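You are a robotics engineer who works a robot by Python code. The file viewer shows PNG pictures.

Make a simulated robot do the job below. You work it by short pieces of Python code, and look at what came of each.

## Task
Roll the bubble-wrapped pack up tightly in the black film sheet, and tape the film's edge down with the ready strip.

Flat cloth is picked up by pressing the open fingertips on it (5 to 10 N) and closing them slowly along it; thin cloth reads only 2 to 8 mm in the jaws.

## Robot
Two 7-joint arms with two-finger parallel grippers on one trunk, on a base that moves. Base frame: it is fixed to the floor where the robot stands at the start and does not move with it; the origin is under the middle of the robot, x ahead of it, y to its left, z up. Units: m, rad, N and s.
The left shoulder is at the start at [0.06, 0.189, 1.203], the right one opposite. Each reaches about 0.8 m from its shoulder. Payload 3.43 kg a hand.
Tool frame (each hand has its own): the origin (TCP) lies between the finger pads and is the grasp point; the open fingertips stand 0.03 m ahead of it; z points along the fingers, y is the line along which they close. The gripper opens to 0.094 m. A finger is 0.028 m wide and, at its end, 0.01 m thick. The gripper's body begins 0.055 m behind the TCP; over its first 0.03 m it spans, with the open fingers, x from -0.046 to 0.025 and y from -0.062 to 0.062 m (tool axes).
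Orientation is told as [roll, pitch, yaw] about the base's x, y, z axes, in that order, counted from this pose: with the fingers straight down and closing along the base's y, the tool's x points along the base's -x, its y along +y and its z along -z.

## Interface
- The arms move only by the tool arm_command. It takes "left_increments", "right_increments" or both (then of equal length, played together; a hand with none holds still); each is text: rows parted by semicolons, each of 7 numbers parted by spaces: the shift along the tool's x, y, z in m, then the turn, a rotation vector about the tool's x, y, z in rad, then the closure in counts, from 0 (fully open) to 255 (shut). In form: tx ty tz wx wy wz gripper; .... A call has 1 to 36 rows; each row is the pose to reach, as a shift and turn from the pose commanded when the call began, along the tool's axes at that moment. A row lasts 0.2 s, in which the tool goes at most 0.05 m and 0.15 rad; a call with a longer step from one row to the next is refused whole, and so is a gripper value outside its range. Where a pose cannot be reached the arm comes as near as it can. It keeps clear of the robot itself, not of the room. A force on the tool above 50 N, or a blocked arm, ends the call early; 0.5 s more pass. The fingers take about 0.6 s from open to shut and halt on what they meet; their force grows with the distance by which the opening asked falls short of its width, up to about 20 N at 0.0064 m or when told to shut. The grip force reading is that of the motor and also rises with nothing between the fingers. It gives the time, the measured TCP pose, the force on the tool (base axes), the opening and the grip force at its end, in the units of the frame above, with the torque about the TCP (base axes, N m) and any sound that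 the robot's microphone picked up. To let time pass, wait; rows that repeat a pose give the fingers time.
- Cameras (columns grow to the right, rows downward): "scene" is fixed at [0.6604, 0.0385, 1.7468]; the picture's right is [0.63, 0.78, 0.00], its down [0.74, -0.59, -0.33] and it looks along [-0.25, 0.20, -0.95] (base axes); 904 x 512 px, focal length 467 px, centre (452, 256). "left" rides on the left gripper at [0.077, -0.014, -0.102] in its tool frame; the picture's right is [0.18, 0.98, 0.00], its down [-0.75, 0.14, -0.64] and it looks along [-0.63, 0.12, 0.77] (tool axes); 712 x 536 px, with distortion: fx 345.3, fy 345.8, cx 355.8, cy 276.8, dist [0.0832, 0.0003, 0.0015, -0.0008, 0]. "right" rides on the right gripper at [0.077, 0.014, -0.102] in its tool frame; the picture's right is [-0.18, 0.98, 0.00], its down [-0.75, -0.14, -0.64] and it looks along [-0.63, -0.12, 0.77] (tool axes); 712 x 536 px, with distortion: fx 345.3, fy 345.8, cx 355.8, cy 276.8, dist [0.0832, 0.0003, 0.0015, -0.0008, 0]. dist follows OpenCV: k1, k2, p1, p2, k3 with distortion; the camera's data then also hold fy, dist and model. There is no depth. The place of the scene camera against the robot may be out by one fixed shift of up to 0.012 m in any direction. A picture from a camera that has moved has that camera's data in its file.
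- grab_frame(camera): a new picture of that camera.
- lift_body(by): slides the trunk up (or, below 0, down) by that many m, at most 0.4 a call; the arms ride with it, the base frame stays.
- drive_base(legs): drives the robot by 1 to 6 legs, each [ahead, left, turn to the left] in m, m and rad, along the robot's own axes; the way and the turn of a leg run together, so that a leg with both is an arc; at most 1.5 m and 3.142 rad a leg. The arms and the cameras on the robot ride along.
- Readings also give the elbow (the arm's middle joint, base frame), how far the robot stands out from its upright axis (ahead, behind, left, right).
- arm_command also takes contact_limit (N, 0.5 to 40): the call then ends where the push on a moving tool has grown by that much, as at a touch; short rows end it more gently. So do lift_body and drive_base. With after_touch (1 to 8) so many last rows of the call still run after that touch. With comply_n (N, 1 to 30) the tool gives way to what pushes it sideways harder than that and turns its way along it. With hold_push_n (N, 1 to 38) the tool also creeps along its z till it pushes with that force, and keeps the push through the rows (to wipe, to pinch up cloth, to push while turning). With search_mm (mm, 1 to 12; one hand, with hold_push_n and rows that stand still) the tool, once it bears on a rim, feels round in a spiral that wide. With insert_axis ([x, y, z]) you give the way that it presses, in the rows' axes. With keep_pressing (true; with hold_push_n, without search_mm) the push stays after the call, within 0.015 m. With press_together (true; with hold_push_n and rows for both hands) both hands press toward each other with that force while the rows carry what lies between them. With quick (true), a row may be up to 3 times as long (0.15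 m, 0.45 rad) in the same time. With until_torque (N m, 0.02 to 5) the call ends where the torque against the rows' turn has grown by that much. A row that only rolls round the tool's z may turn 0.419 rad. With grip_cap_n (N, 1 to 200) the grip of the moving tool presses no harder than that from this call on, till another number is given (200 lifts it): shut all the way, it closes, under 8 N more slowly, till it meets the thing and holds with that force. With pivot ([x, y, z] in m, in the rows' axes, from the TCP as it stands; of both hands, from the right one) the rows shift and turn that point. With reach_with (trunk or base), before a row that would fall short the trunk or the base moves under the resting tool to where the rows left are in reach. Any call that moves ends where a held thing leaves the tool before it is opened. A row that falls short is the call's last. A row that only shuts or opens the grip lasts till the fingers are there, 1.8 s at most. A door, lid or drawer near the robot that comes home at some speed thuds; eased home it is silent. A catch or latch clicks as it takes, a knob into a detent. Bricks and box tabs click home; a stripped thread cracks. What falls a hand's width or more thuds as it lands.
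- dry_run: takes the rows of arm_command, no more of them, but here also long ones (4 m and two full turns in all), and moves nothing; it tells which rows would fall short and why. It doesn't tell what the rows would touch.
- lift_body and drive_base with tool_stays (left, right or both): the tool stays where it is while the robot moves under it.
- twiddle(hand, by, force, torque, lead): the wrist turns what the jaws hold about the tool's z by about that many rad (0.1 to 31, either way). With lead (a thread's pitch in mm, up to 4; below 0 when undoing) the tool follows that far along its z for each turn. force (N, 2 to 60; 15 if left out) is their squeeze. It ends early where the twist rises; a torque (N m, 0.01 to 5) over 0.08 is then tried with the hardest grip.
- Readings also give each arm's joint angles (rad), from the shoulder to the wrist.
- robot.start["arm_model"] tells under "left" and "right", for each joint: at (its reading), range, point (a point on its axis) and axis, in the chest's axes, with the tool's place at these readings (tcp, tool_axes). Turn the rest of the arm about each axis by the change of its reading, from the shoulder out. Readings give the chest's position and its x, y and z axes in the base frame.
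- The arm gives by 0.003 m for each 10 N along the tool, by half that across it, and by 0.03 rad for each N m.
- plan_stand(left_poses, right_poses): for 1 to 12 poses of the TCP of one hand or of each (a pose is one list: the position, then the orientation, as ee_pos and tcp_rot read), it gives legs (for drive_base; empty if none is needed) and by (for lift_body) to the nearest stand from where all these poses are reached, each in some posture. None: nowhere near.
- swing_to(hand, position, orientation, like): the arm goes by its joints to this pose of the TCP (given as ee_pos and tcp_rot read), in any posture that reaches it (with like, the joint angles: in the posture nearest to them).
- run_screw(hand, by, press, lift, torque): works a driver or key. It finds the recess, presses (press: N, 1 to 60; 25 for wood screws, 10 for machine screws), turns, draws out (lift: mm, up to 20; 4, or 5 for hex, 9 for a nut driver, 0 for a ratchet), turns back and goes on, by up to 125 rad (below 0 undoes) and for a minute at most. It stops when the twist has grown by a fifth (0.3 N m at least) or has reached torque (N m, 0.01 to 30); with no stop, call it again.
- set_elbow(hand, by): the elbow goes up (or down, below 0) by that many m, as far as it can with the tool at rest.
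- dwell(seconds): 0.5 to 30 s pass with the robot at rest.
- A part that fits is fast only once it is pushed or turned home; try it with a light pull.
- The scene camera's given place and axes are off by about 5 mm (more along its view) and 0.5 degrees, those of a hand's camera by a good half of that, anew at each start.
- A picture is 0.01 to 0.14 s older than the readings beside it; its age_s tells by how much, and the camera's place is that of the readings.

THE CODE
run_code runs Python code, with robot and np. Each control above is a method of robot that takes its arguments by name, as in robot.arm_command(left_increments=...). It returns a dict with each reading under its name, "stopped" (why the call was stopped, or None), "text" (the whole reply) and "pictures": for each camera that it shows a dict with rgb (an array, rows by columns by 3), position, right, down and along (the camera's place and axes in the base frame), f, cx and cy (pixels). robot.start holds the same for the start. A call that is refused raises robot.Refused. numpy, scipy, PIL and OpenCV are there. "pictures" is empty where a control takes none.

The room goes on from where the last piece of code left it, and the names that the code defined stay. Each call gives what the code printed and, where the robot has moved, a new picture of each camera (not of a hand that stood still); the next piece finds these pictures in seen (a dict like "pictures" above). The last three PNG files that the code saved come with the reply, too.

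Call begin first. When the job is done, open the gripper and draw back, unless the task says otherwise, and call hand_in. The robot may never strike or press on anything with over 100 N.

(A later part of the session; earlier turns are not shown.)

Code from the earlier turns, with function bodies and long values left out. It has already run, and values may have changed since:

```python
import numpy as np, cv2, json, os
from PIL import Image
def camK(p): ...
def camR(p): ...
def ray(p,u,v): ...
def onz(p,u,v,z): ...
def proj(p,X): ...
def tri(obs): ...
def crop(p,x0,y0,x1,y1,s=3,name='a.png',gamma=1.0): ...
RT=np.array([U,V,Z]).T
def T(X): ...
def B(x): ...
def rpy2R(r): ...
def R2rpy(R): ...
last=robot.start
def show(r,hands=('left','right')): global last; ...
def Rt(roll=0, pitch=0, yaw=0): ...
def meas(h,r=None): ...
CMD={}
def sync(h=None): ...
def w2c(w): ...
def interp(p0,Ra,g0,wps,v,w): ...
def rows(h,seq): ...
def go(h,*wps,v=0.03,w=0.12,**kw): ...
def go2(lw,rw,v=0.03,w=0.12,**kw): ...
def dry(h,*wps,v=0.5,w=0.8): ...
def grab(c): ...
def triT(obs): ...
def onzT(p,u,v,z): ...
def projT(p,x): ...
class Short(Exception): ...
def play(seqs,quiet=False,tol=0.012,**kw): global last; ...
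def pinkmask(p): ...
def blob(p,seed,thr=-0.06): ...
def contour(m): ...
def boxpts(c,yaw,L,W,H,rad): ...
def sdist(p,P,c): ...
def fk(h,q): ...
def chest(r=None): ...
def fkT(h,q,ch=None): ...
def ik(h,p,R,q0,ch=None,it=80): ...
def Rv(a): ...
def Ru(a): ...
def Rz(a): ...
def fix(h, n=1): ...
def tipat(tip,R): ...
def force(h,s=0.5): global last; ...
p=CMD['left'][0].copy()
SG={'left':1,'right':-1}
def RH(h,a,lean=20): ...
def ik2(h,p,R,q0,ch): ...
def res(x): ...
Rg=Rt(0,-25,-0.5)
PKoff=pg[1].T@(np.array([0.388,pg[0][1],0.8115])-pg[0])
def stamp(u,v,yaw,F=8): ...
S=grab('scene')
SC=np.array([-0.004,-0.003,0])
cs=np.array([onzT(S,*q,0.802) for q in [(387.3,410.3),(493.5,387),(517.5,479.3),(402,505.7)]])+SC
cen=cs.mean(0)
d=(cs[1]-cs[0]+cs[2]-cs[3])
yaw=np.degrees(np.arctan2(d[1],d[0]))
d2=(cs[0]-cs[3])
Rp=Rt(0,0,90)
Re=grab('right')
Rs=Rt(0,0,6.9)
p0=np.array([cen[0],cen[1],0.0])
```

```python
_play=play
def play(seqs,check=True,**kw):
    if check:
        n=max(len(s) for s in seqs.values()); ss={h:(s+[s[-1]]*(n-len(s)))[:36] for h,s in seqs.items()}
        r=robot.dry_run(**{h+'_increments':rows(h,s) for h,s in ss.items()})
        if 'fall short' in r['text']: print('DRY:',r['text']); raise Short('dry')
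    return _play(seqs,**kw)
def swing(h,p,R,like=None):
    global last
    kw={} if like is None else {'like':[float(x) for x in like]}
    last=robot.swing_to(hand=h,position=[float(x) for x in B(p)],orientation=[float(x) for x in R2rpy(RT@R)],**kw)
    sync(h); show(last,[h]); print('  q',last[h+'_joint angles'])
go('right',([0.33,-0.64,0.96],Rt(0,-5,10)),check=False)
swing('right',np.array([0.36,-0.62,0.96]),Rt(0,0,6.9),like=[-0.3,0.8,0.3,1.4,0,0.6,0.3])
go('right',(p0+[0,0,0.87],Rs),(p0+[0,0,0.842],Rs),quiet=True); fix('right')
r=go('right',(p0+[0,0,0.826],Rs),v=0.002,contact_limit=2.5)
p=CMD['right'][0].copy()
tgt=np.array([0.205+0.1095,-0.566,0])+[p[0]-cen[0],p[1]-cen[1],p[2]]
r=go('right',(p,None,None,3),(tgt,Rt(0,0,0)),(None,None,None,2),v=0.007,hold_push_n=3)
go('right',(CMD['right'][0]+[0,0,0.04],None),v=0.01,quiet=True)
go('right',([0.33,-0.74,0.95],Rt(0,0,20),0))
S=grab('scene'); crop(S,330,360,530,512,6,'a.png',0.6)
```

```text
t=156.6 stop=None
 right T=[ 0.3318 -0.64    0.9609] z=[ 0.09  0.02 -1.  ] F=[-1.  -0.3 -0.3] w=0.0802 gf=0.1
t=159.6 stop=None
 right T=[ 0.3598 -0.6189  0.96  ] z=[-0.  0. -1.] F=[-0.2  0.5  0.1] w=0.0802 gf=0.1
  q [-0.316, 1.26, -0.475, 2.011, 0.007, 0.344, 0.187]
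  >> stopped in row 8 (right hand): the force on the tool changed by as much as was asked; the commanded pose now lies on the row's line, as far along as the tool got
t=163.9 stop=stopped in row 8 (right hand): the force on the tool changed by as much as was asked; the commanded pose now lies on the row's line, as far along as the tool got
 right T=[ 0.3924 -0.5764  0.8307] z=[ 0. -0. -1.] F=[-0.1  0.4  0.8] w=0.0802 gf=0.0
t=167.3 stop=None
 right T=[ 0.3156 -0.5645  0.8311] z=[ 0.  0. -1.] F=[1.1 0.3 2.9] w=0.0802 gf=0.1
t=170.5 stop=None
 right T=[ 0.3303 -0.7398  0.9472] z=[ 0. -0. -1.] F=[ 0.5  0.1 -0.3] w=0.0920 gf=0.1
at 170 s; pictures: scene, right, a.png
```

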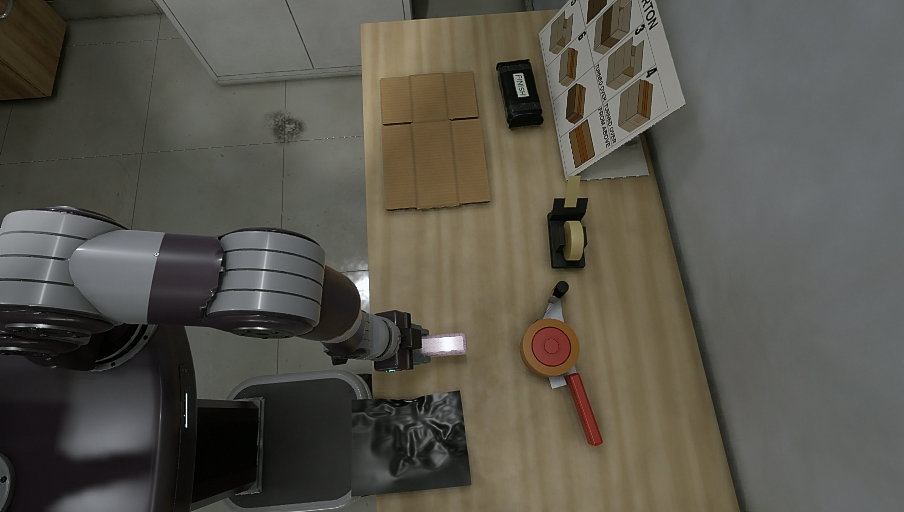

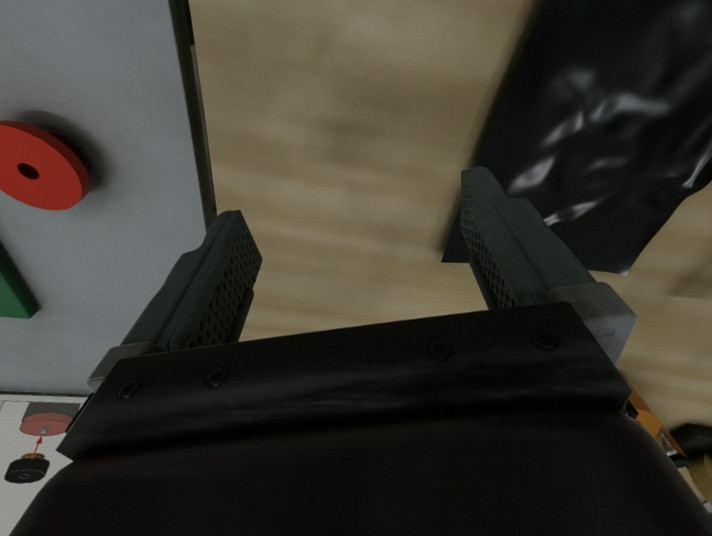

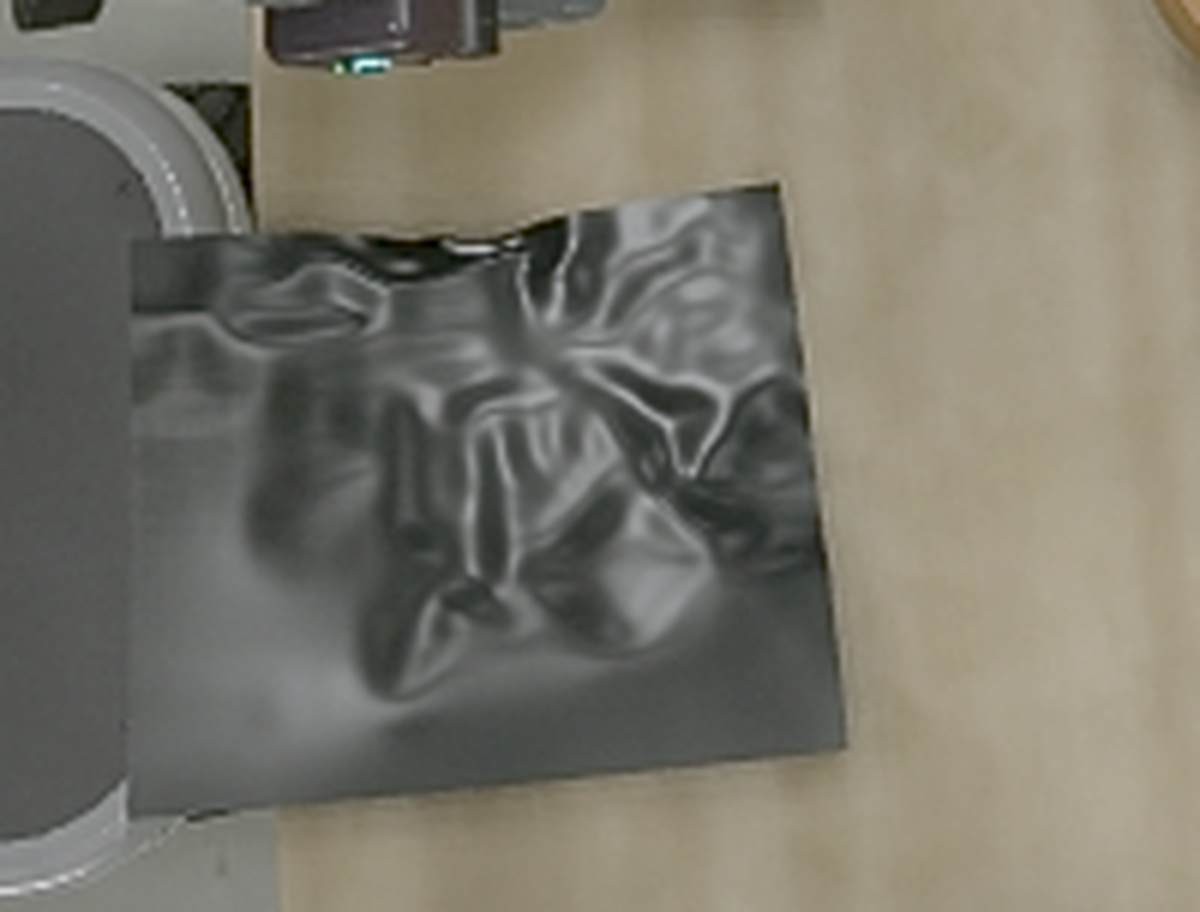

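```python
cs=np.array([onzT(S,*q,0.802) for q in [(351.8,400),(460,390.5),(471.2,484.7),(351.3,496.5)]])+SC
print(cs,cs.mean(0))
go('left',(np.array([0.38,-0.40,0.92])-Rg@PKoff,Rg),quiet=True)
last=robot.drive_base(legs=[[-0.09,-0.008,0.005]]); sync(); print(chest())
last=robot.lift_body(by=1.25-chest()[0][2],tool_stays='both'); sync(); show(last); print(chest())
LEAN=25
RL0=RH('left',0,LEAN); 
swing('right',np.array([0.13,-0.72,0.90]),RH('right',-90,LEAN),like=[0.2,1.5,1.2,0.6,0.08,-1.7,1.55])
```

```text
[[ 0.2074 -0.4816  0.802 ]
 [ 0.4176 -0.4816  0.802 ]
 [ 0.4232 -0.6487  0.802 ]
 [ 0.2041 -0.6497  0.802 ]] [ 0.3131 -0.5654  0.802 ]
(array([-0.1821, -0.5655,  1.2726]), array([[ 0.9999, -0.0053,  0.0024],
       [ 0.0053,  0.9999, -0.0001],
       [-0.0023,  0.0001,  1.    ]]))
t=174.2 stop=None
 left T=[ 0.2498 -0.4028  0.9426] z=[ 0.42 -0.   -0.91] F=[-0.6 -0.3  0.3] w=0.0398 gf=19.2
 right T=[ 0.2409 -0.7441  0.9478] z=[ 0.  0. -1.] F=[-0.6  0.5  0.5] w=0.0920 gf=0.1
(array([-0.1817, -0.5661,  1.2523]), array([[ 0.9999, -0.0053,  0.0022],
       [ 0.0053,  0.9999, -0.0001],
       [-0.0022,  0.0001,  1.    ]]))
t=176.6 stop=stopped (right hand): the force on the tool passed its limit at 63 N (the readings are from after the stop); the commanded pose is now the measured one
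 right T=[ 0.2266 -0.7315  0.8579] z=[ 0.56  0.57 -0.61] F=[-0.8  0.2  0.9] w=0.0902 gf=0.1
  q [0.384, 1.011, 0.702, 1.686, -1.018, -1.04, -2.124]
at 177 s; hardest force stop 63 N; pictures: scene, right, left
```

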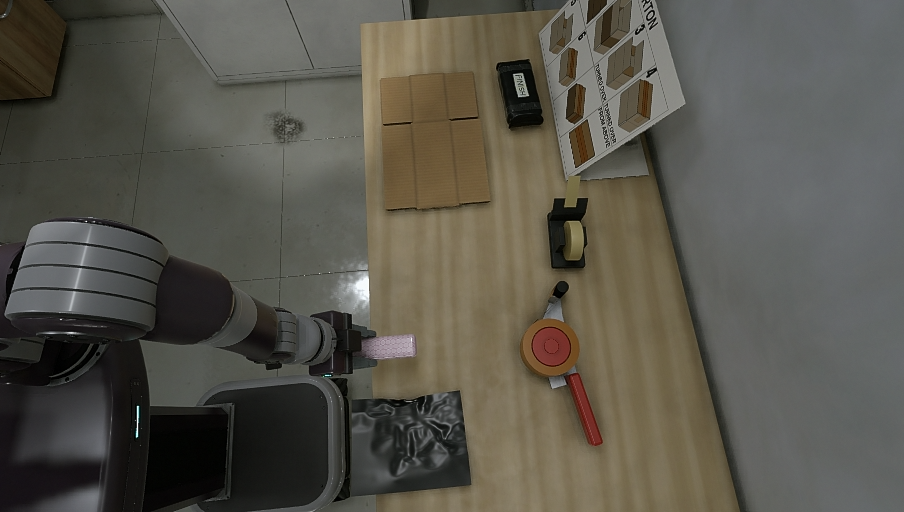

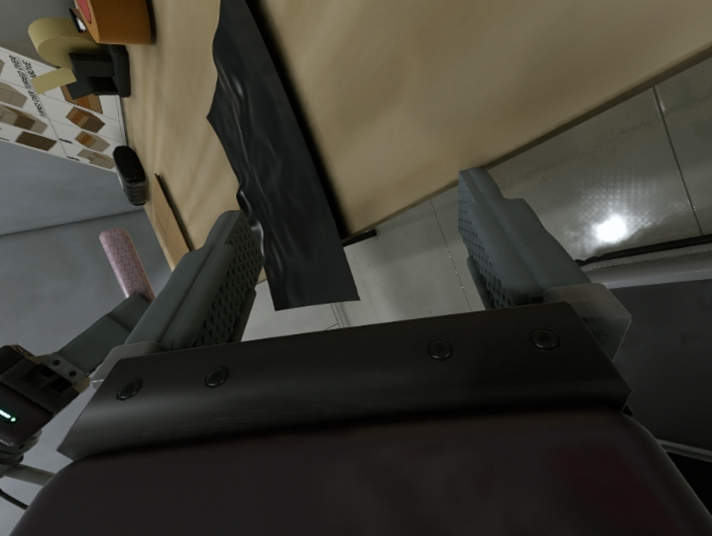

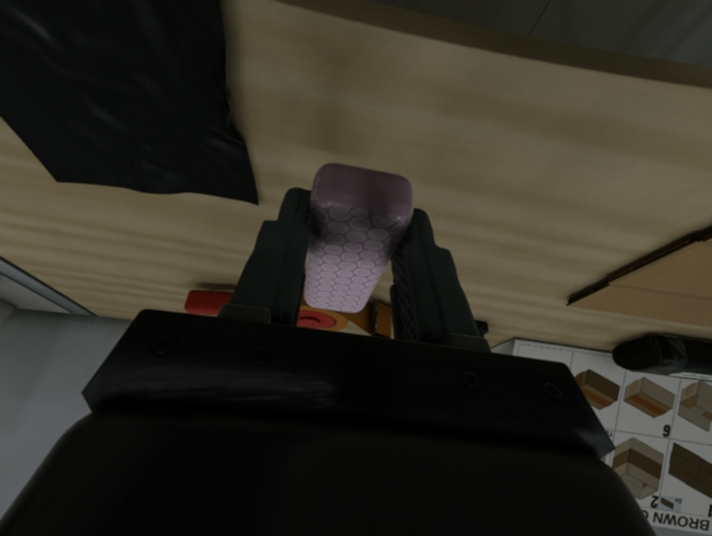

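```python
print(last['text'])
p,R=meas('right')
for sy in (-1,1): print('tip',p+R@np.array([0,sy*0.052,0.03]))
print('cam',p+R@np.array([0.077,0.014,-0.102]))
go('right',(p+[-0.03,0,0.05],R),v=0.02)
q,e=ik('right',np.array([0.13,-0.66,0.90]),RH('right',-90,LEAN),last['right_joint angles']); print(q,e)
dry('right',([0.13,-0.66,0.90],RH('right',-90,LEAN)),v=0.02,w=0.1)
```

```text
time_s: 176.6
left_ee_pos: [0.4727, -0.02, 0.9429]
left_tcp_rot: [-0.001, -0.428, 0.971]
left_wrist_force: [-0.1, 0.4, -0.1]
left_moment: [-0.03, 0.0, -0.03]
left_gripper_width: 0.0398
left_finger_force: 19.8
left_joint angles: [-0.096, 0.641, 0.41, 2.079, 0.089, -0.419, -0.002]
left_elbow: [0.3999, -0.1202, 1.4]
right_ee_pos: [0.7328, -0.2225, 0.8579]
right_tcp_rot: [-0.901, 0.221, -2.772]
right_wrist_force: [-0.6, -0.5, 0.9]
right_moment: [0.03, 0.01, -0.05]
right_gripper_width: 0.0902
right_finger_force: 0.1
right_joint angles: [0.384, 1.011, 0.702, 1.686, -1.018, -1.04, -2.124]
right_elbow: [0.7927, -0.367, 1.2532]
trunk travel left (down, up): [-0.797, 0.193]
robot x, y, heading: [0.3624, -0.4683, 0.984]
stands out: [0.459, 0.263, 0.265, 0.358]
chest position: [0.367, -0.4681, 1.2236]
chest axes: [[0.5566, 0.8308, -0.0013], [-0.8308, 0.5566, 0.0001], [0.0008, 0.001, 1.0]]
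stops so far: 1, the hardest at 63 N
stopped (right hand): the force on the tool passed its limit at 63 N (the readings are from after the stop); the commanded pose is now the measured one
tip [ 0.2544 -0.6829  0.8795]
tip [ 0.2323 -0.7462  0.8   ]
cam [ 0.2284 -0.8407  0.9259]
  >> stops so far: 1, the hardest at 63 N
t=177.6 stop=None
 right T=[ 0.1966 -0.7317  0.9068] z=[ 0.56  0.57 -0.6 ] F=[0.7 0.5 1.1] w=0.0940 gf=0.1
[ 0.0867  0.9945  1.6281  1.0433 -0.6269 -1.9771 -1.8689] 0.014066319949795464
right hand would fall short: row 9 (row 9: joint 3, 6 at its end (1 is at the shoulder); short by 0.006 m and 0.035 rad; no clear posture reaches the last pose from here; it does with the base 0.071 m ahead and 0.071 to the left; it does with the tool turned by [-0.175, 0.035, 0.192] rad about the base axes; with reach_with the robot looks for a place from which the rows are in reach)
at 178 s; pictures: scene, right
```

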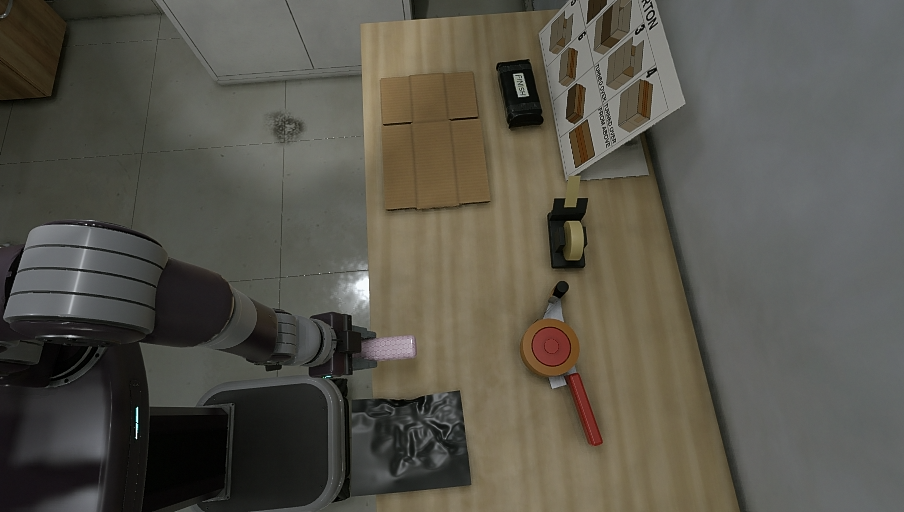

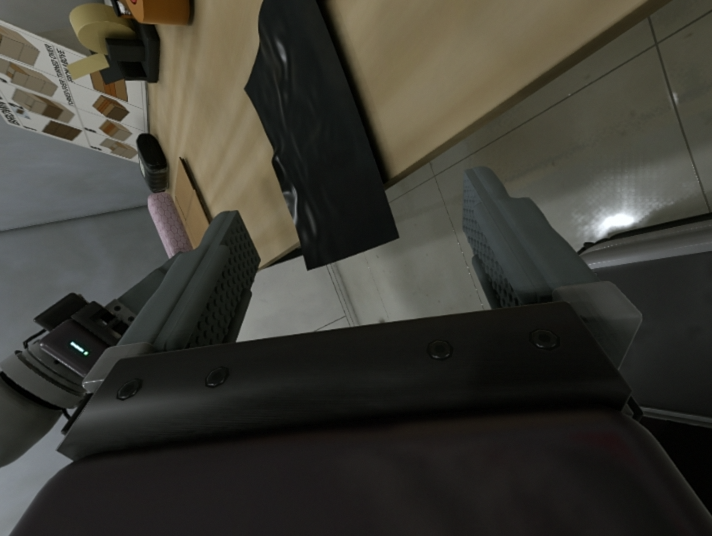

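```python
VC=-0.566
def cyc(h):
    s=SG[h]; v=VC+s*0.026; out=[]
    out+= [([0.185,v+s*0.02,0.815],-90),([0.238,v,0.815],-90)]
    out+= [([0.238+0.025*k/9,v,0.825],-90+10*k) for k in range(10)]
    out+= [([0.225,v,0.808],0),([0.225,v+s*0.03,0.88],0)]
    out+= [([0.225-0.04*k/9,v+s*0.05,0.88-0.04*k/9],-10*k) for k in range(10)]
    return out
for uc in (-0.18,-0.22,-0.26,-0.30):
    for zc in (1.15,1.22,1.3):
        ch=(np.array([uc,VC,zc]),np.eye(3))
        q=np.array([-0.3,1.3,1.2,0.7,-0.1,-1.7,-1.55]); es=[];qs=[]
        for tip,a in cyc('right')*2:
            R=RH('right',a,LEAN); q,e=ik2('right',tipat(tip,R),R,q,ch); es.append(e); qs.append(q)
        qs=np.array(qs)
        print(uc,zc,'err %.3f'%max(es),'min',qs.min(0).round(2),'max',qs.max(0).round(2))
```

```text
-0.18 1.15 err 0.007 min [-0.44  0.22  0.14  0.87 -2.02 -1.98 -1.74] max [-0.04  1.02  1.63  2.04  0.   -0.4   0.63]
-0.18 1.22 err 0.000 min [-0.44  0.43  0.23  0.63 -1.83 -1.96 -1.69] max [-0.04  1.45  1.62  1.87  0.   -0.41  0.47]
-0.18 1.3 err 0.000 min [-0.44  0.75  0.25  0.38 -1.76 -1.87 -1.66] max [-0.04  1.91  1.45  1.64  0.   -0.43  0.39]
-0.22 1.15 err 0.000 min [-0.33  0.39 -0.02  0.89 -2.19 -1.98 -1.72] max [-0.04  1.1   1.51  2.03 -0.11 -0.4   0.84]
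-0.22 1.22 err 0.000 min [-0.33  0.6   0.04  0.66 -2.07 -1.95 -1.71] max [-0.04  1.45  1.35  1.83 -0.11 -0.4   0.72]
-0.22 1.3 err 0.000 min [-0.33  0.9   0.02  0.39 -2.02 -1.87 -1.68] max [-0.04  1.92  1.18  1.63 -0.11 -0.41  0.67]
-0.26 1.15 err 0.000 min [-0.27  0.49 -0.1   0.84 -2.34 -1.96 -1.73] max [-0.03  1.18  1.43  1.95 -0.16 -0.39  1.03]
-0.26 1.22 err 0.000 min [-0.27  0.74 -0.1   0.62 -2.27 -1.93 -1.71] max [-0.03  1.51  1.24  1.8  -0.16 -0.41  0.94]
-0.26 1.3 err 0.000 min [-0.27  1.03 -0.14  0.35 -2.27 -1.85 -1.68] max [-0.03  1.98  1.07  1.64 -0.16 -0.41  0.93]
-0.3 1.15 err 0.000 min [-0.24  0.61 -0.18  0.79 -2.47 -1.9  -1.71] max [-0.03  1.31  1.34  1.91 -0.2  -0.38  1.18]
-0.3 1.22 err 0.000 min [-0.24  0.84 -0.19  0.57 -2.44 -1.87 -1.69] max [-0.03  1.57  1.16  1.76 -0.2  -0.38  1.14]
-0.3 1.3 err 0.000 min [-0.24  1.18 -0.25  0.29 -2.47 -1.79 -1.66] max [-0.03  2.07  0.97  1.66 -0.2  -0.39  1.18]
at 178 s; pictures: none, as the robot has not moved
```

```python
last=robot.drive_base(legs=[[-0.04,0,-0.005]],tool_stays='both'); sync()
last=robot.lift_body(by=1.28-chest()[0][2],tool_stays='both'); sync(); print(chest()[0])
RR90=RH('right',-90,LEAN)
go('right',(tipat([0.185,-0.68,0.88],RR90),RR90),v=0.02,w=0.1)
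print(last['right_joint angles'])
pc=np.array([0.26,-0.52,0.90])
go('left',(pc-RL0@PKoff,RL0),v=0.02,w=0.1)
print(last['left_joint angles'])
```

```text
[-0.2222 -0.5673  1.27  ]
  >> stops so far: 1, the hardest at 63 N
t=183.7 stop=None
 right T=[ 0.1575 -0.6934  0.8807] z=[ 0.91  0.42 -0.  ] F=[0.  0.1 0.3] w=0.0940 gf=0.0
[0.169, 1.56, 0.822, 1.286, -0.677, -1.998, -1.894]
  >> stops so far: 1, the hardest at 63 N
t=187.5 stop=None
 left T=[ 0.2588 -0.4778  0.9244] z=[ 0.01 -0.42 -0.91] F=[ 1.   0.5 -0.1] w=0.0398 gf=19.6
[-0.033, 1.211, -0.07, 1.703, -2.098, -0.508, 0.634]
at 187 s; pictures: scene, right, left
```

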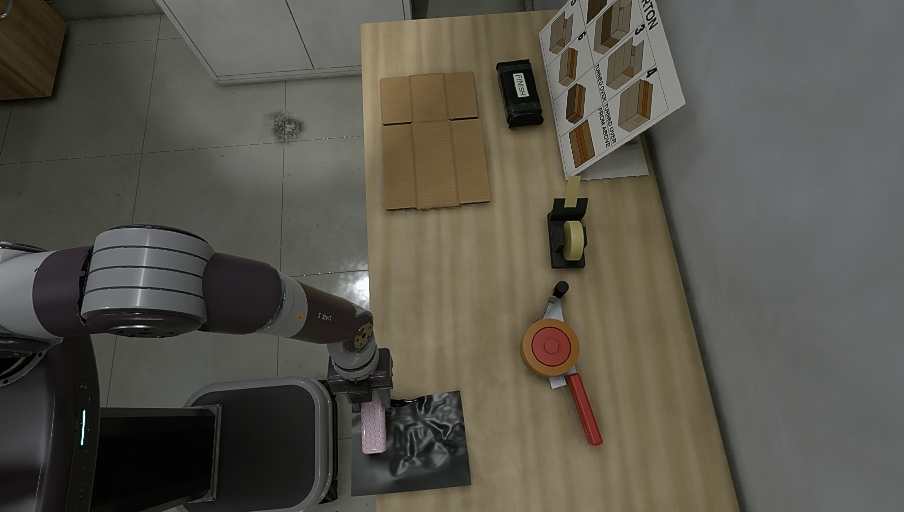

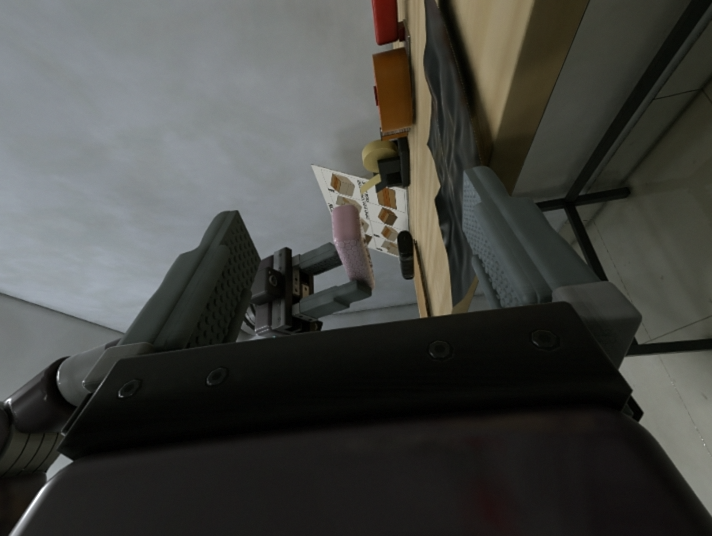

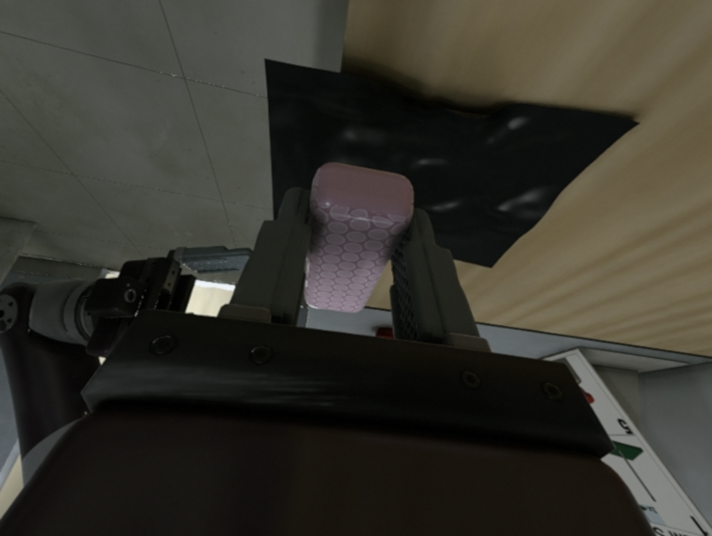

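```python
def view(p,at,f=1400,size=(1000,700),name='a.png',gamma=0.55,lines=(),pts=(),up=(0,0,1)):
    o=T(p['position']); a=np.array(at,float)-o; a/=np.linalg.norm(a)
    rr=np.cross(a,up); rr/=np.linalg.norm(rr); dd=np.cross(a,rr)
    vc={'position':B(o),'right':B(rr),'down':B(dd),'along':B(a),'f':f,'cx':size[0]/2,'cy':size[1]/2}
    K,d=camK(p); Kn,_=camK(vc)
    m1,m2=cv2.initUndistortRectifyMap(K,d,camR(vc)@np.linalg.inv(camR(p)),Kn,size,cv2.CV_32FC1)
    im=cv2.remap(p['rgb'],m1,m2,cv2.INTER_CUBIC); im=(255*(im/255.)**gamma).astype(np.uint8)
    vc['rgb']=im.copy()
    for L,col in lines: cv2.polylines(im,[projT(vc,L).round().astype(np.int32)],False,col,1,cv2.LINE_AA)
    for X in pts: cv2.circle(im,tuple(int(x) for x in projT(vc,X)[0].round()),4,(255,0,0),1)
    if name: Image.fromarray(im).save(name)
    vc['drawn']=im
    return vc
def section(c,w,h,v,ang=0,r=0.0055):
    P=[]
    for (sx,sz,a0) in [(1,1,0),(-1,1,90),(-1,-1,180),(1,-1,270)]:
        for a in np.radians(np.linspace(a0,a0+90,5)): P.append([sx*(w/2-r)+r*np.cos(a),0,sz*(h/2-r)+r*np.sin(a)])
    P=np.array(P+P[:1])@Rv(ang).T
    return P+[c[0],v,c[2]]
def secs(c,w=0.04,h=0.023,ang=0,L=0.105): return [(section(c,w,h,c[1]+s*L/2,ang),(0,255,0)) for s in(-1,1)]
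_p2=play
import io,contextlib
def play(seqs,**kw):
    buf=io.StringIO()
    try:
        with contextlib.redirect_stdout(buf): return _p2(seqs,**kw)
    finally:
        s=buf.getvalue().replace('stops so far: 1, the hardest at 63 N','').replace('; the commanded pose now lies on the row\'s line, as far along as the tool got','').replace('the force on the tool changed by as much as was asked','touch')
        s='\n'.join(l for l in s.split('\n') if l.strip() not in('','>>') and not l.startswith('  >> stopped in row'))
        if s: print(s)
Lc=seen['left'];Rc=seen['right'];S=seen['scene']
print('near-left',triT([(Lc,265,59),(S,351.8,400)]),onzT(Lc,265,59,0.803))
print('far-left',triT([(Lc,638,122),(S,460,390.5)]),'far-right',triT([(Lc,492,267),(S,471.2,484.7)]))
pl,Rl=meas('left'); c=pl+Rl@PKoff; print(c)
view(Rc,[0.25,-0.56,0.86],f=900,name='a.png',lines=secs(c))
view(Lc,c,f=900,name='b.png',lines=secs(c))
```

```text
near-left (array([ 0.2122, -0.4796,  0.8248]), array([0.0037, 0.0037])) [ 0.2037 -0.4957  0.803 ]
far-left (array([ 0.4178, -0.4835,  0.8039]), array([0.0061, 0.0061])) far-right (array([ 0.4226, -0.6468,  0.8151]), array([0.0052, 0.0052]))
[ 0.2596 -0.5178  0.8999]
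at 187 s; pictures: a.png, b.png
```

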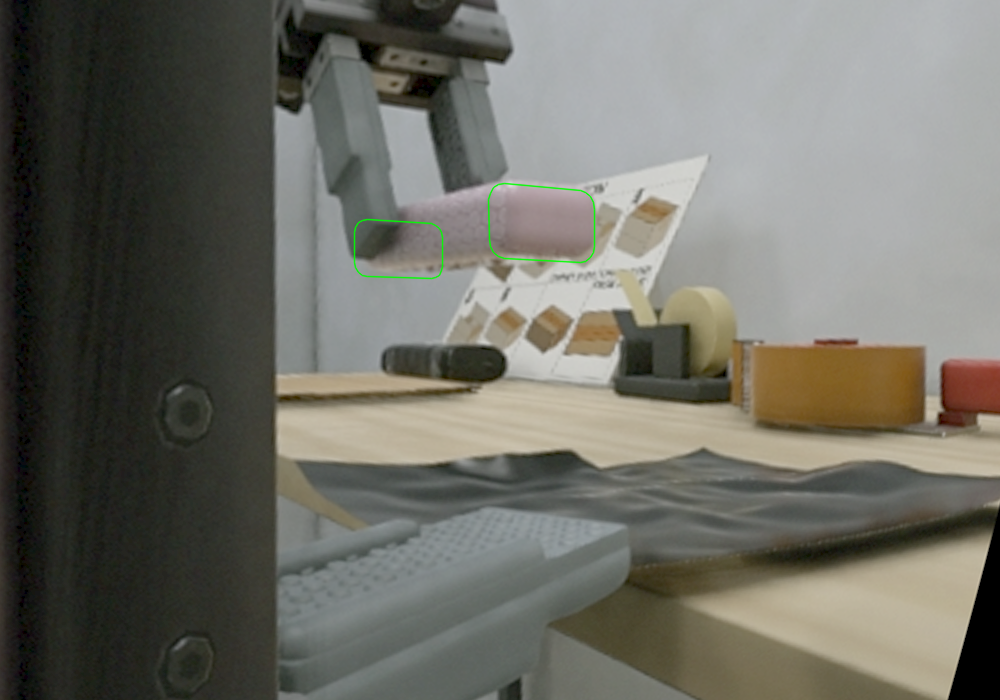

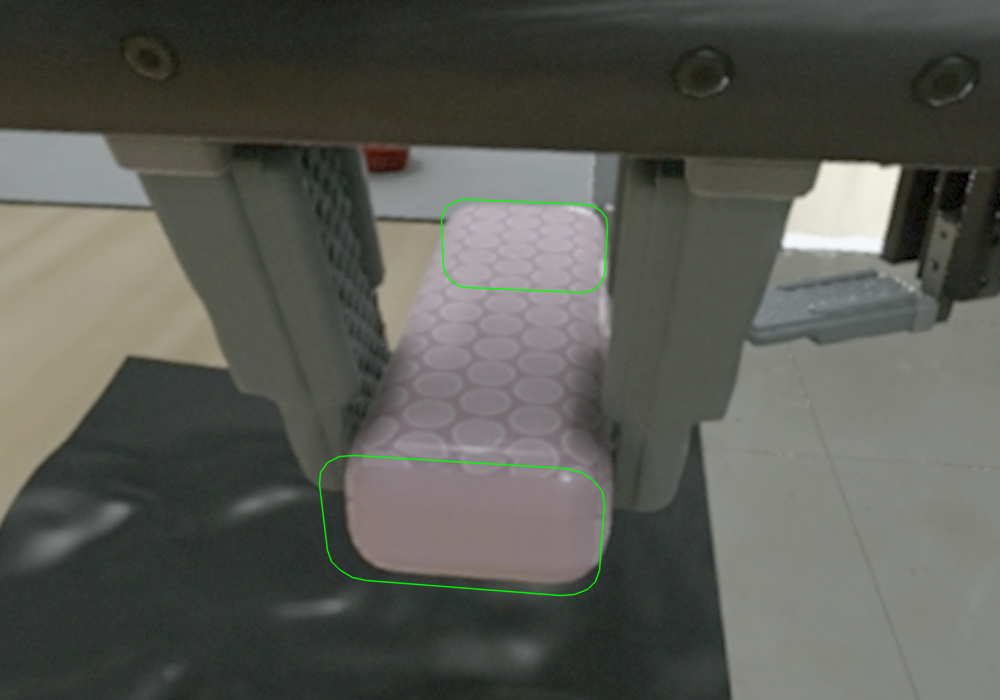

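```python
def packgo(h,c,R,off,**kw): return go(h,(np.array(c,float)-R@off,R),**kw)
packgo('left',[0.226,-0.566,0.86],RL0,PKoff,v=0.015,quiet=True)
packgo('left',[0.226,-0.566,0.826],RL0,PKoff,v=0.008,quiet=True); fix('left')
go('right',(tipat([0.19,-0.68,0.83],RR90),RR90),v=0.02)
def look(c,w=0.04,h=0.023,ang=0,f=1000,g=0.55,draw=True):
    global Lc,Rc,S
    Lc=grab('left');Rc=grab('right');S=grab('scene')
    ln=secs(c,w,h,ang) if draw else ()
    a=view(Lc,c,f=f,name=None,lines=ln,gamma=g); b=view(Rc,c,f=f,name=None,lines=ln,gamma=g)
    Image.fromarray(a['drawn']).save('a.png'); Image.fromarray(b['drawn']).save('b.png')
    crop(S,320,370,490,512,6,'c.png',0.6); return a,b
pl,Rl=meas('left'); c=pl+Rl@PKoff; print(c)
va,vb=look(c)
```

```text
t=192.0 stop=None
 right T=[ 0.1633 -0.6914  0.831 ] z=[0.91 0.42 0.  ] F=[ 0.  -0.2  0.6] w=0.0940 gf=0.0
[ 0.2268 -0.5665  0.8269]
at 192 s; pictures: scene, right, left, a.png, b.png, c.png
```

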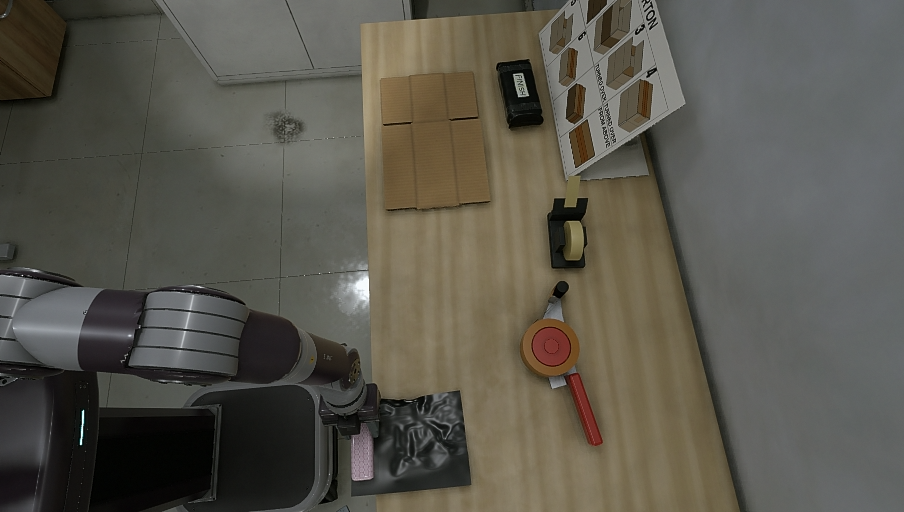

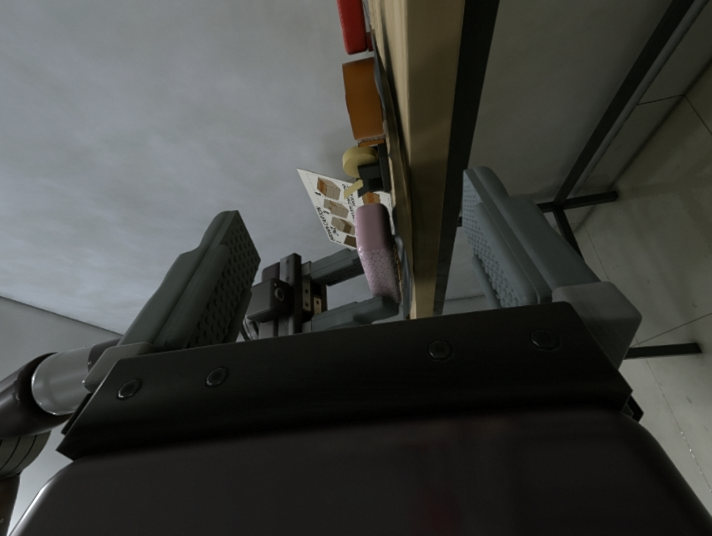

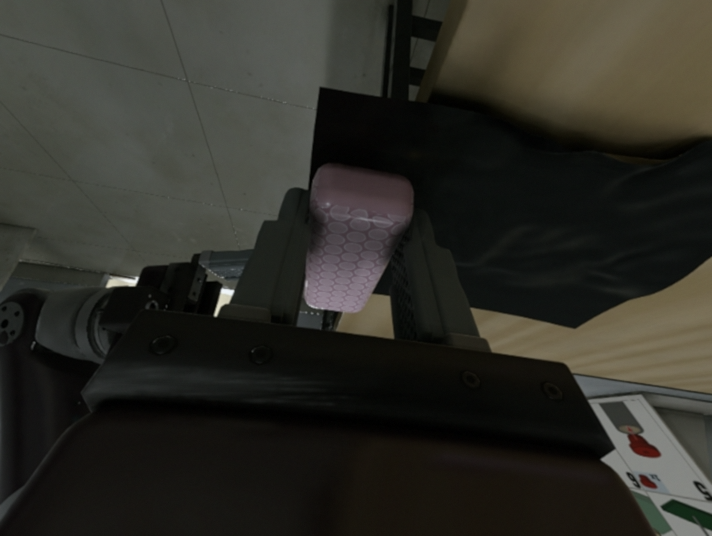

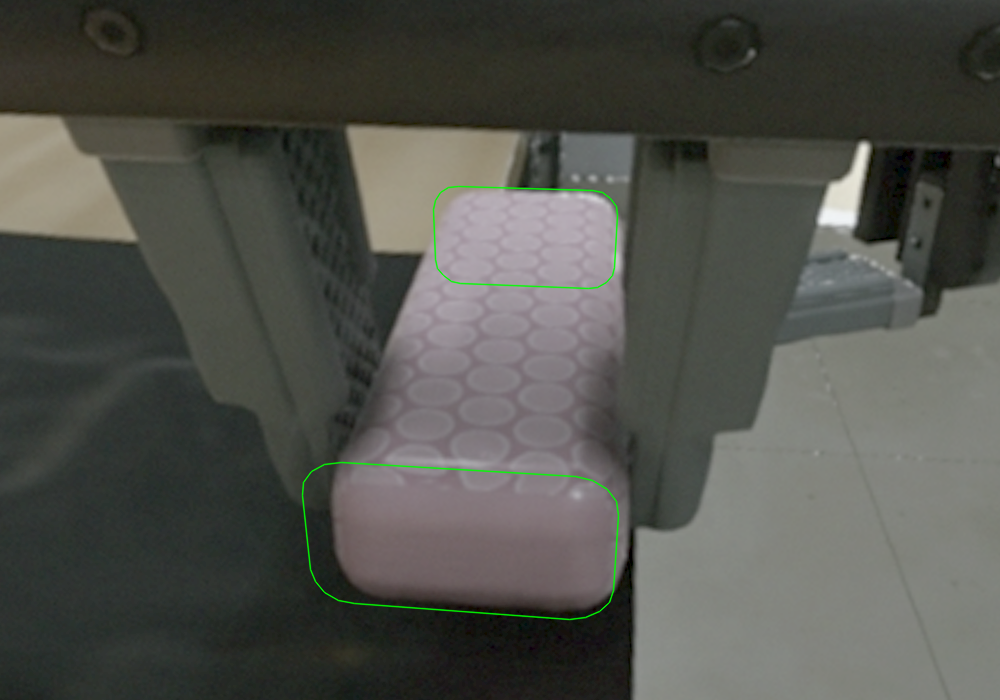

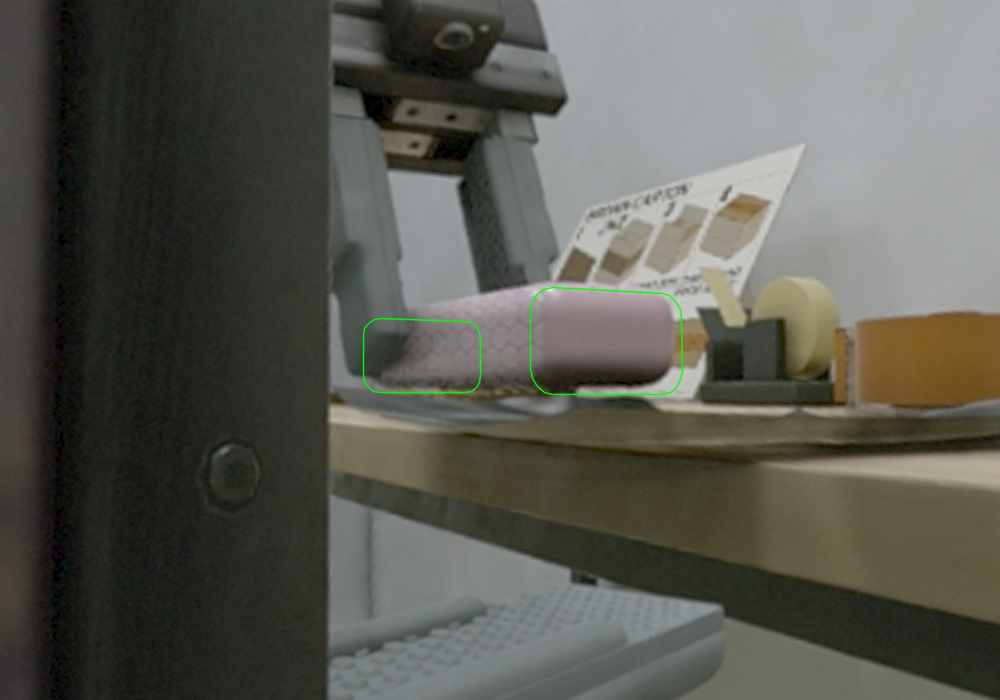

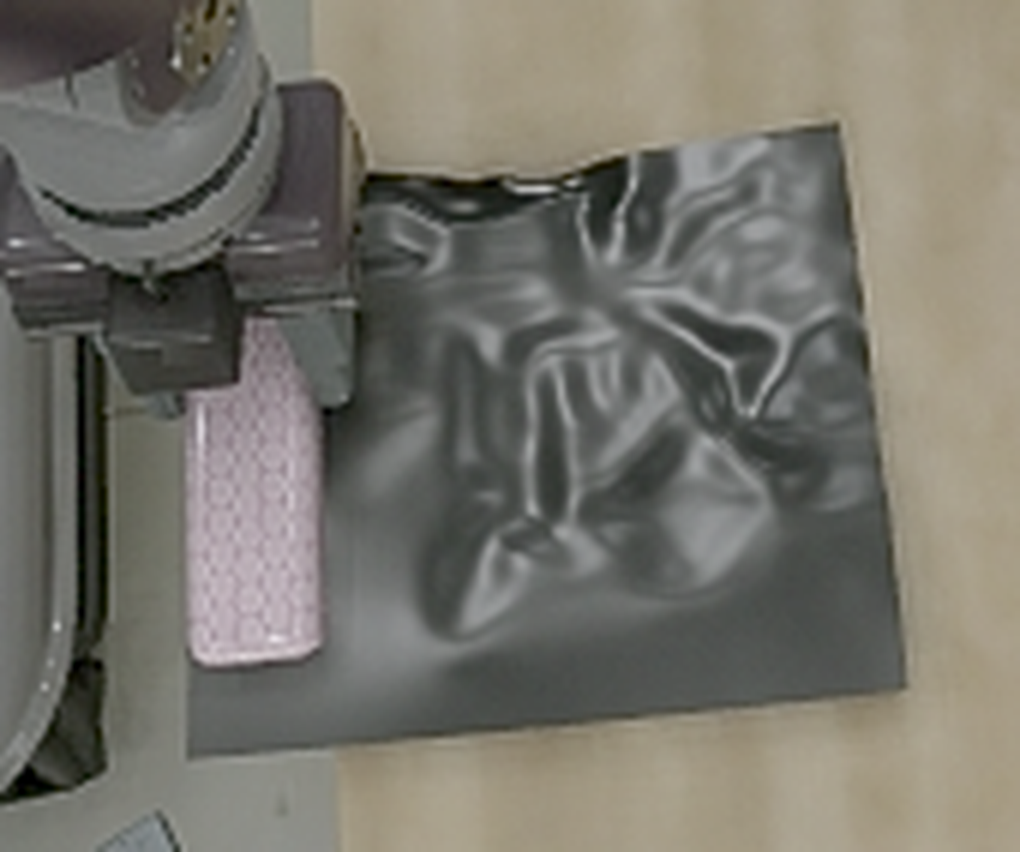

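```python
Lprev=seen['left']
packgo('left',[0.226,-0.5655,0.822],RL0,PKoff,v=0.004,quiet=True)
pl,Rl=meas('left'); c=pl+Rl@PKoff; print('pack',c,'axis',Rl@RL0.T@[0,1,0])
zc=c[2]-0.0007
go('right',(tipat([0.188,-0.61,zc],RR90),RR90,w2c(0.055)),v=0.02,quiet=True); fix('right')
go('right',(tipat([0.198,-0.580,zc],RR90),RR90),(tipat([c[0]+0.008,-0.580,zc],RR90),RR90),v=0.008,contact_limit=5)
va,vb=look(c)
```

```text
pack [ 0.2262 -0.5666  0.8227] axis [ 0.0023  1.     -0.0057]
t=198.1 stop=None
 right T=[ 0.207  -0.5936  0.8228] z=[ 0.91  0.42 -0.  ] F=[0.  0.  0.5] w=0.0550 gf=0.1
at 198 s; pictures: scene, right, left, a.png, b.png, c.png
```

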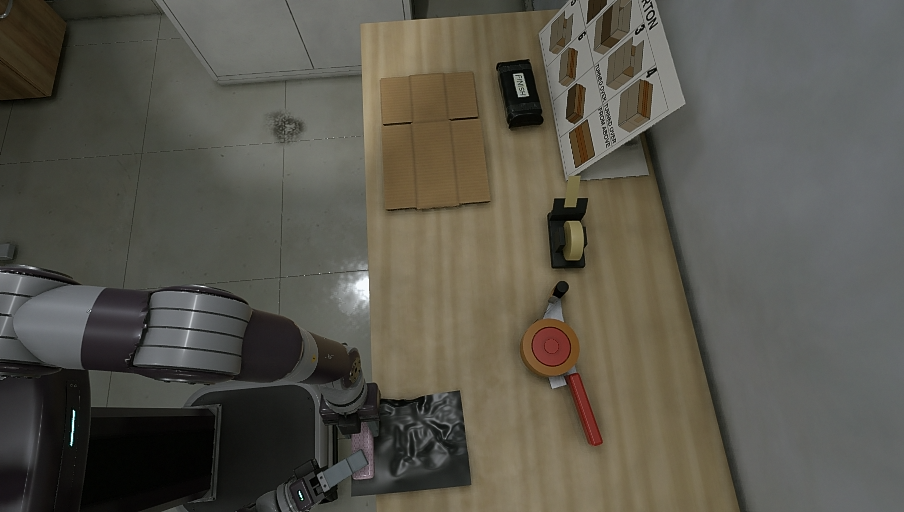

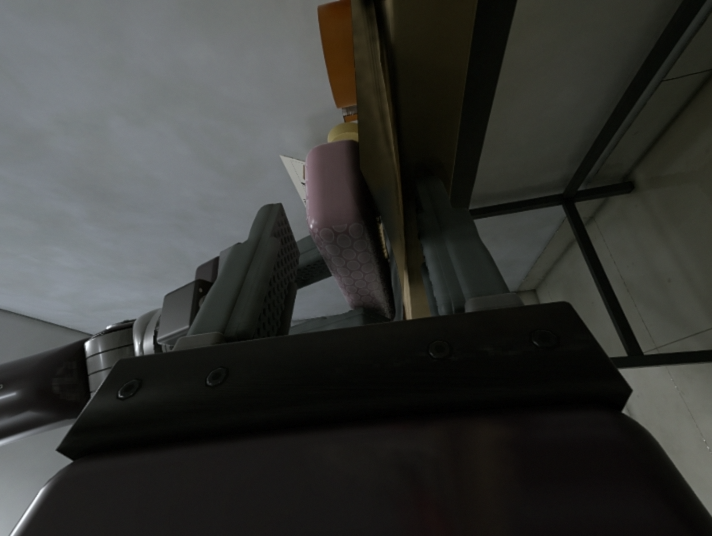

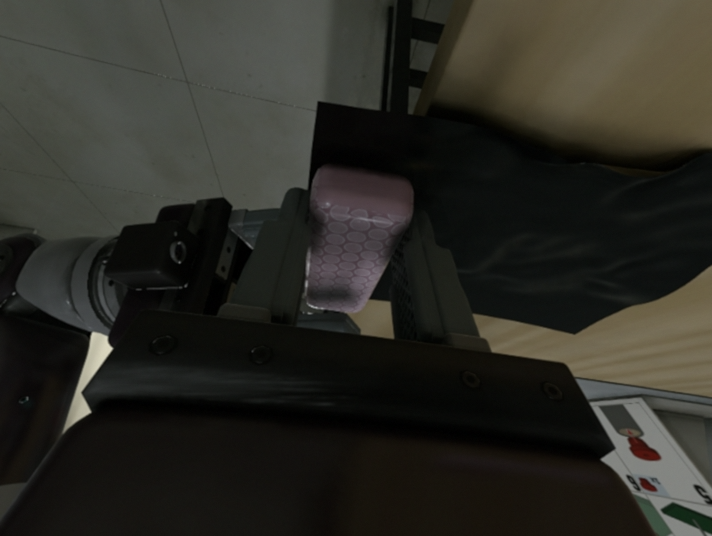

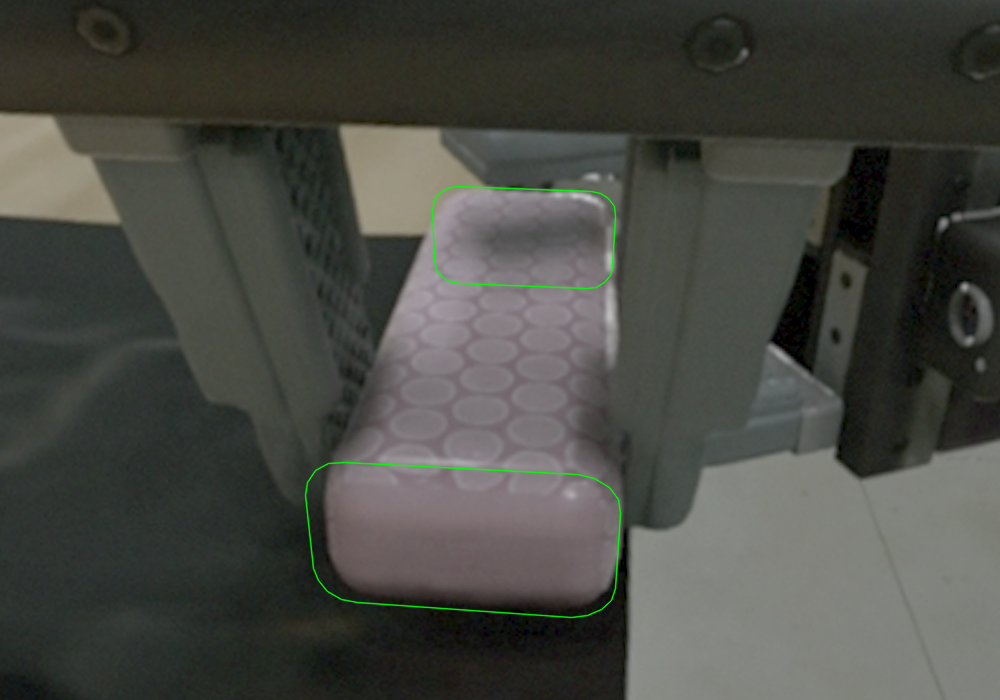

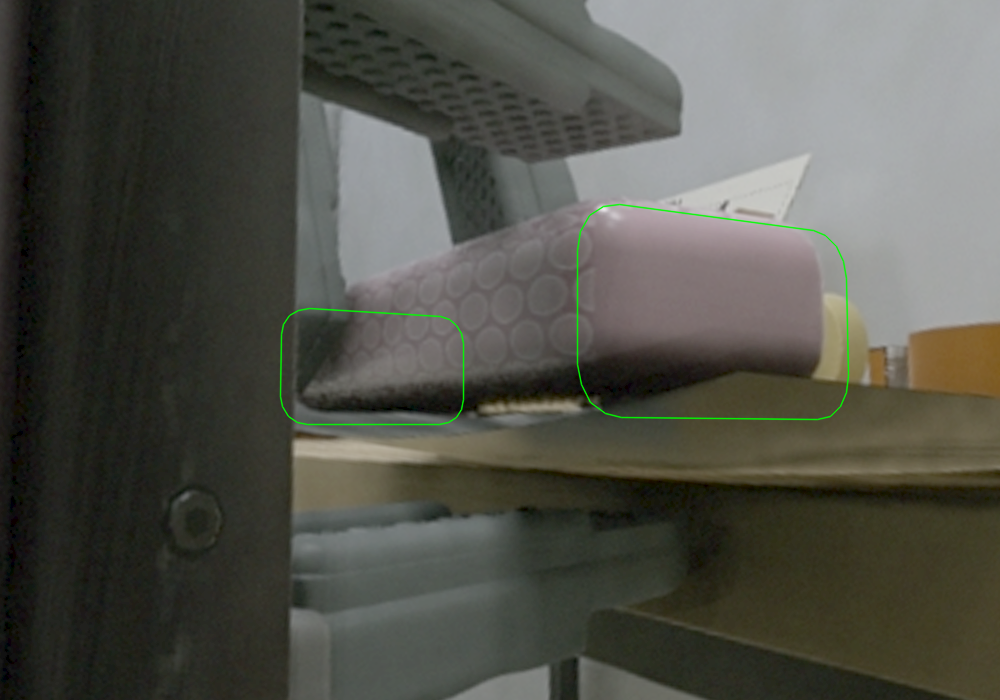

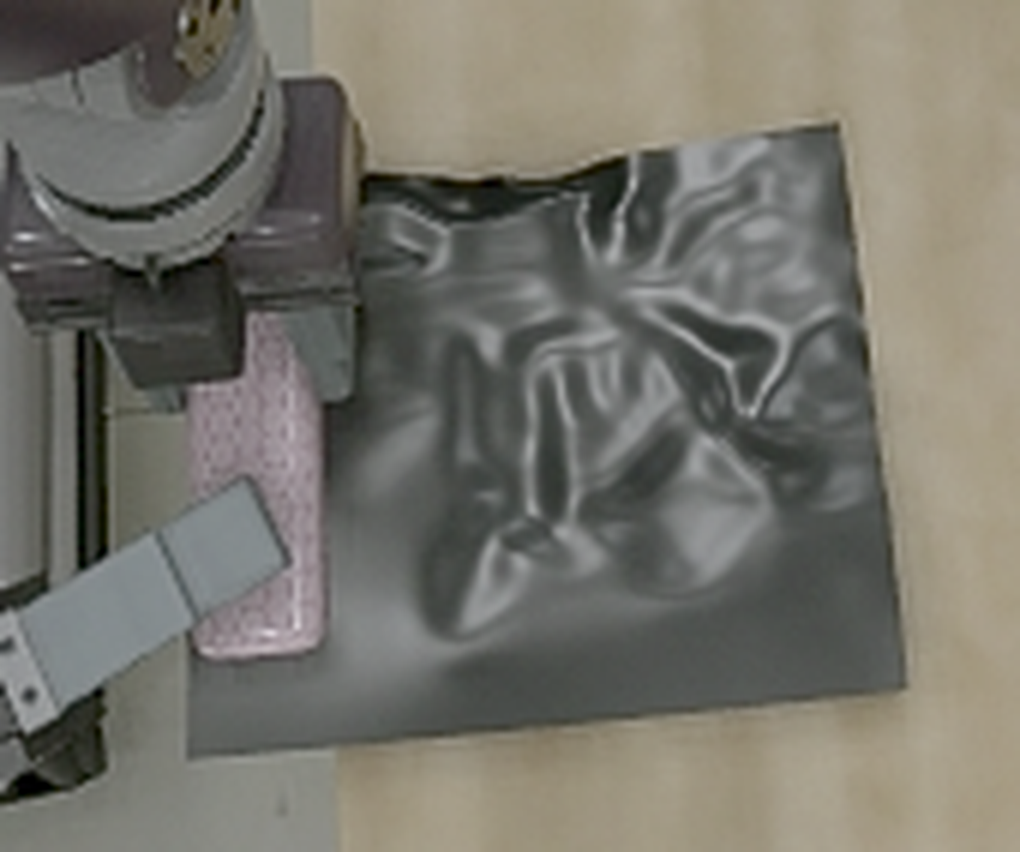

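```python
go('right',(None,None,w2c(0.030),6),(None,None,w2c(0.012),5),(None,None,None,2))
show(last,['left'])
pl,Rl=meas('left'); c=pl+Rl@PKoff
pr,Rr=meas('right'); OFF={'right':Rr.T@(c-pr)}; print('pack',c)
go('left',(None,None,w2c(0.058),4),(None,None,None,2),quiet=True)
go('left',(CMD['left'][0]+[0,0.012,0.035],None),v=0.01,quiet=True)
go('left',(CMD['left'][0]+[0,0.06,0.0],None),v=0.02)
va,vb=look(c)
```

```text
t=201.7 stop=None
 right T=[ 0.207  -0.5933  0.8223] z=[ 0.91  0.42 -0.01] F=[1.5 0.1 0.8] w=0.0281 gf=19.7
t=201.7 stop=None
 left T=[ 0.2256 -0.5248  0.8471] z=[-0.   -0.43 -0.91] F=[-1.7 -0.2 -0.8] w=0.0398 gf=19.2
pack [ 0.2258 -0.5649  0.8229]
t=206.2 stop=None
 left T=[ 0.2234 -0.4551  0.8826] z=[-0.   -0.43 -0.9 ] F=[ 0.6 -0.7  0.1] w=0.0578 gf=0.0
at 206 s; pictures: scene, right, left, a.png, b.png, c.png
```

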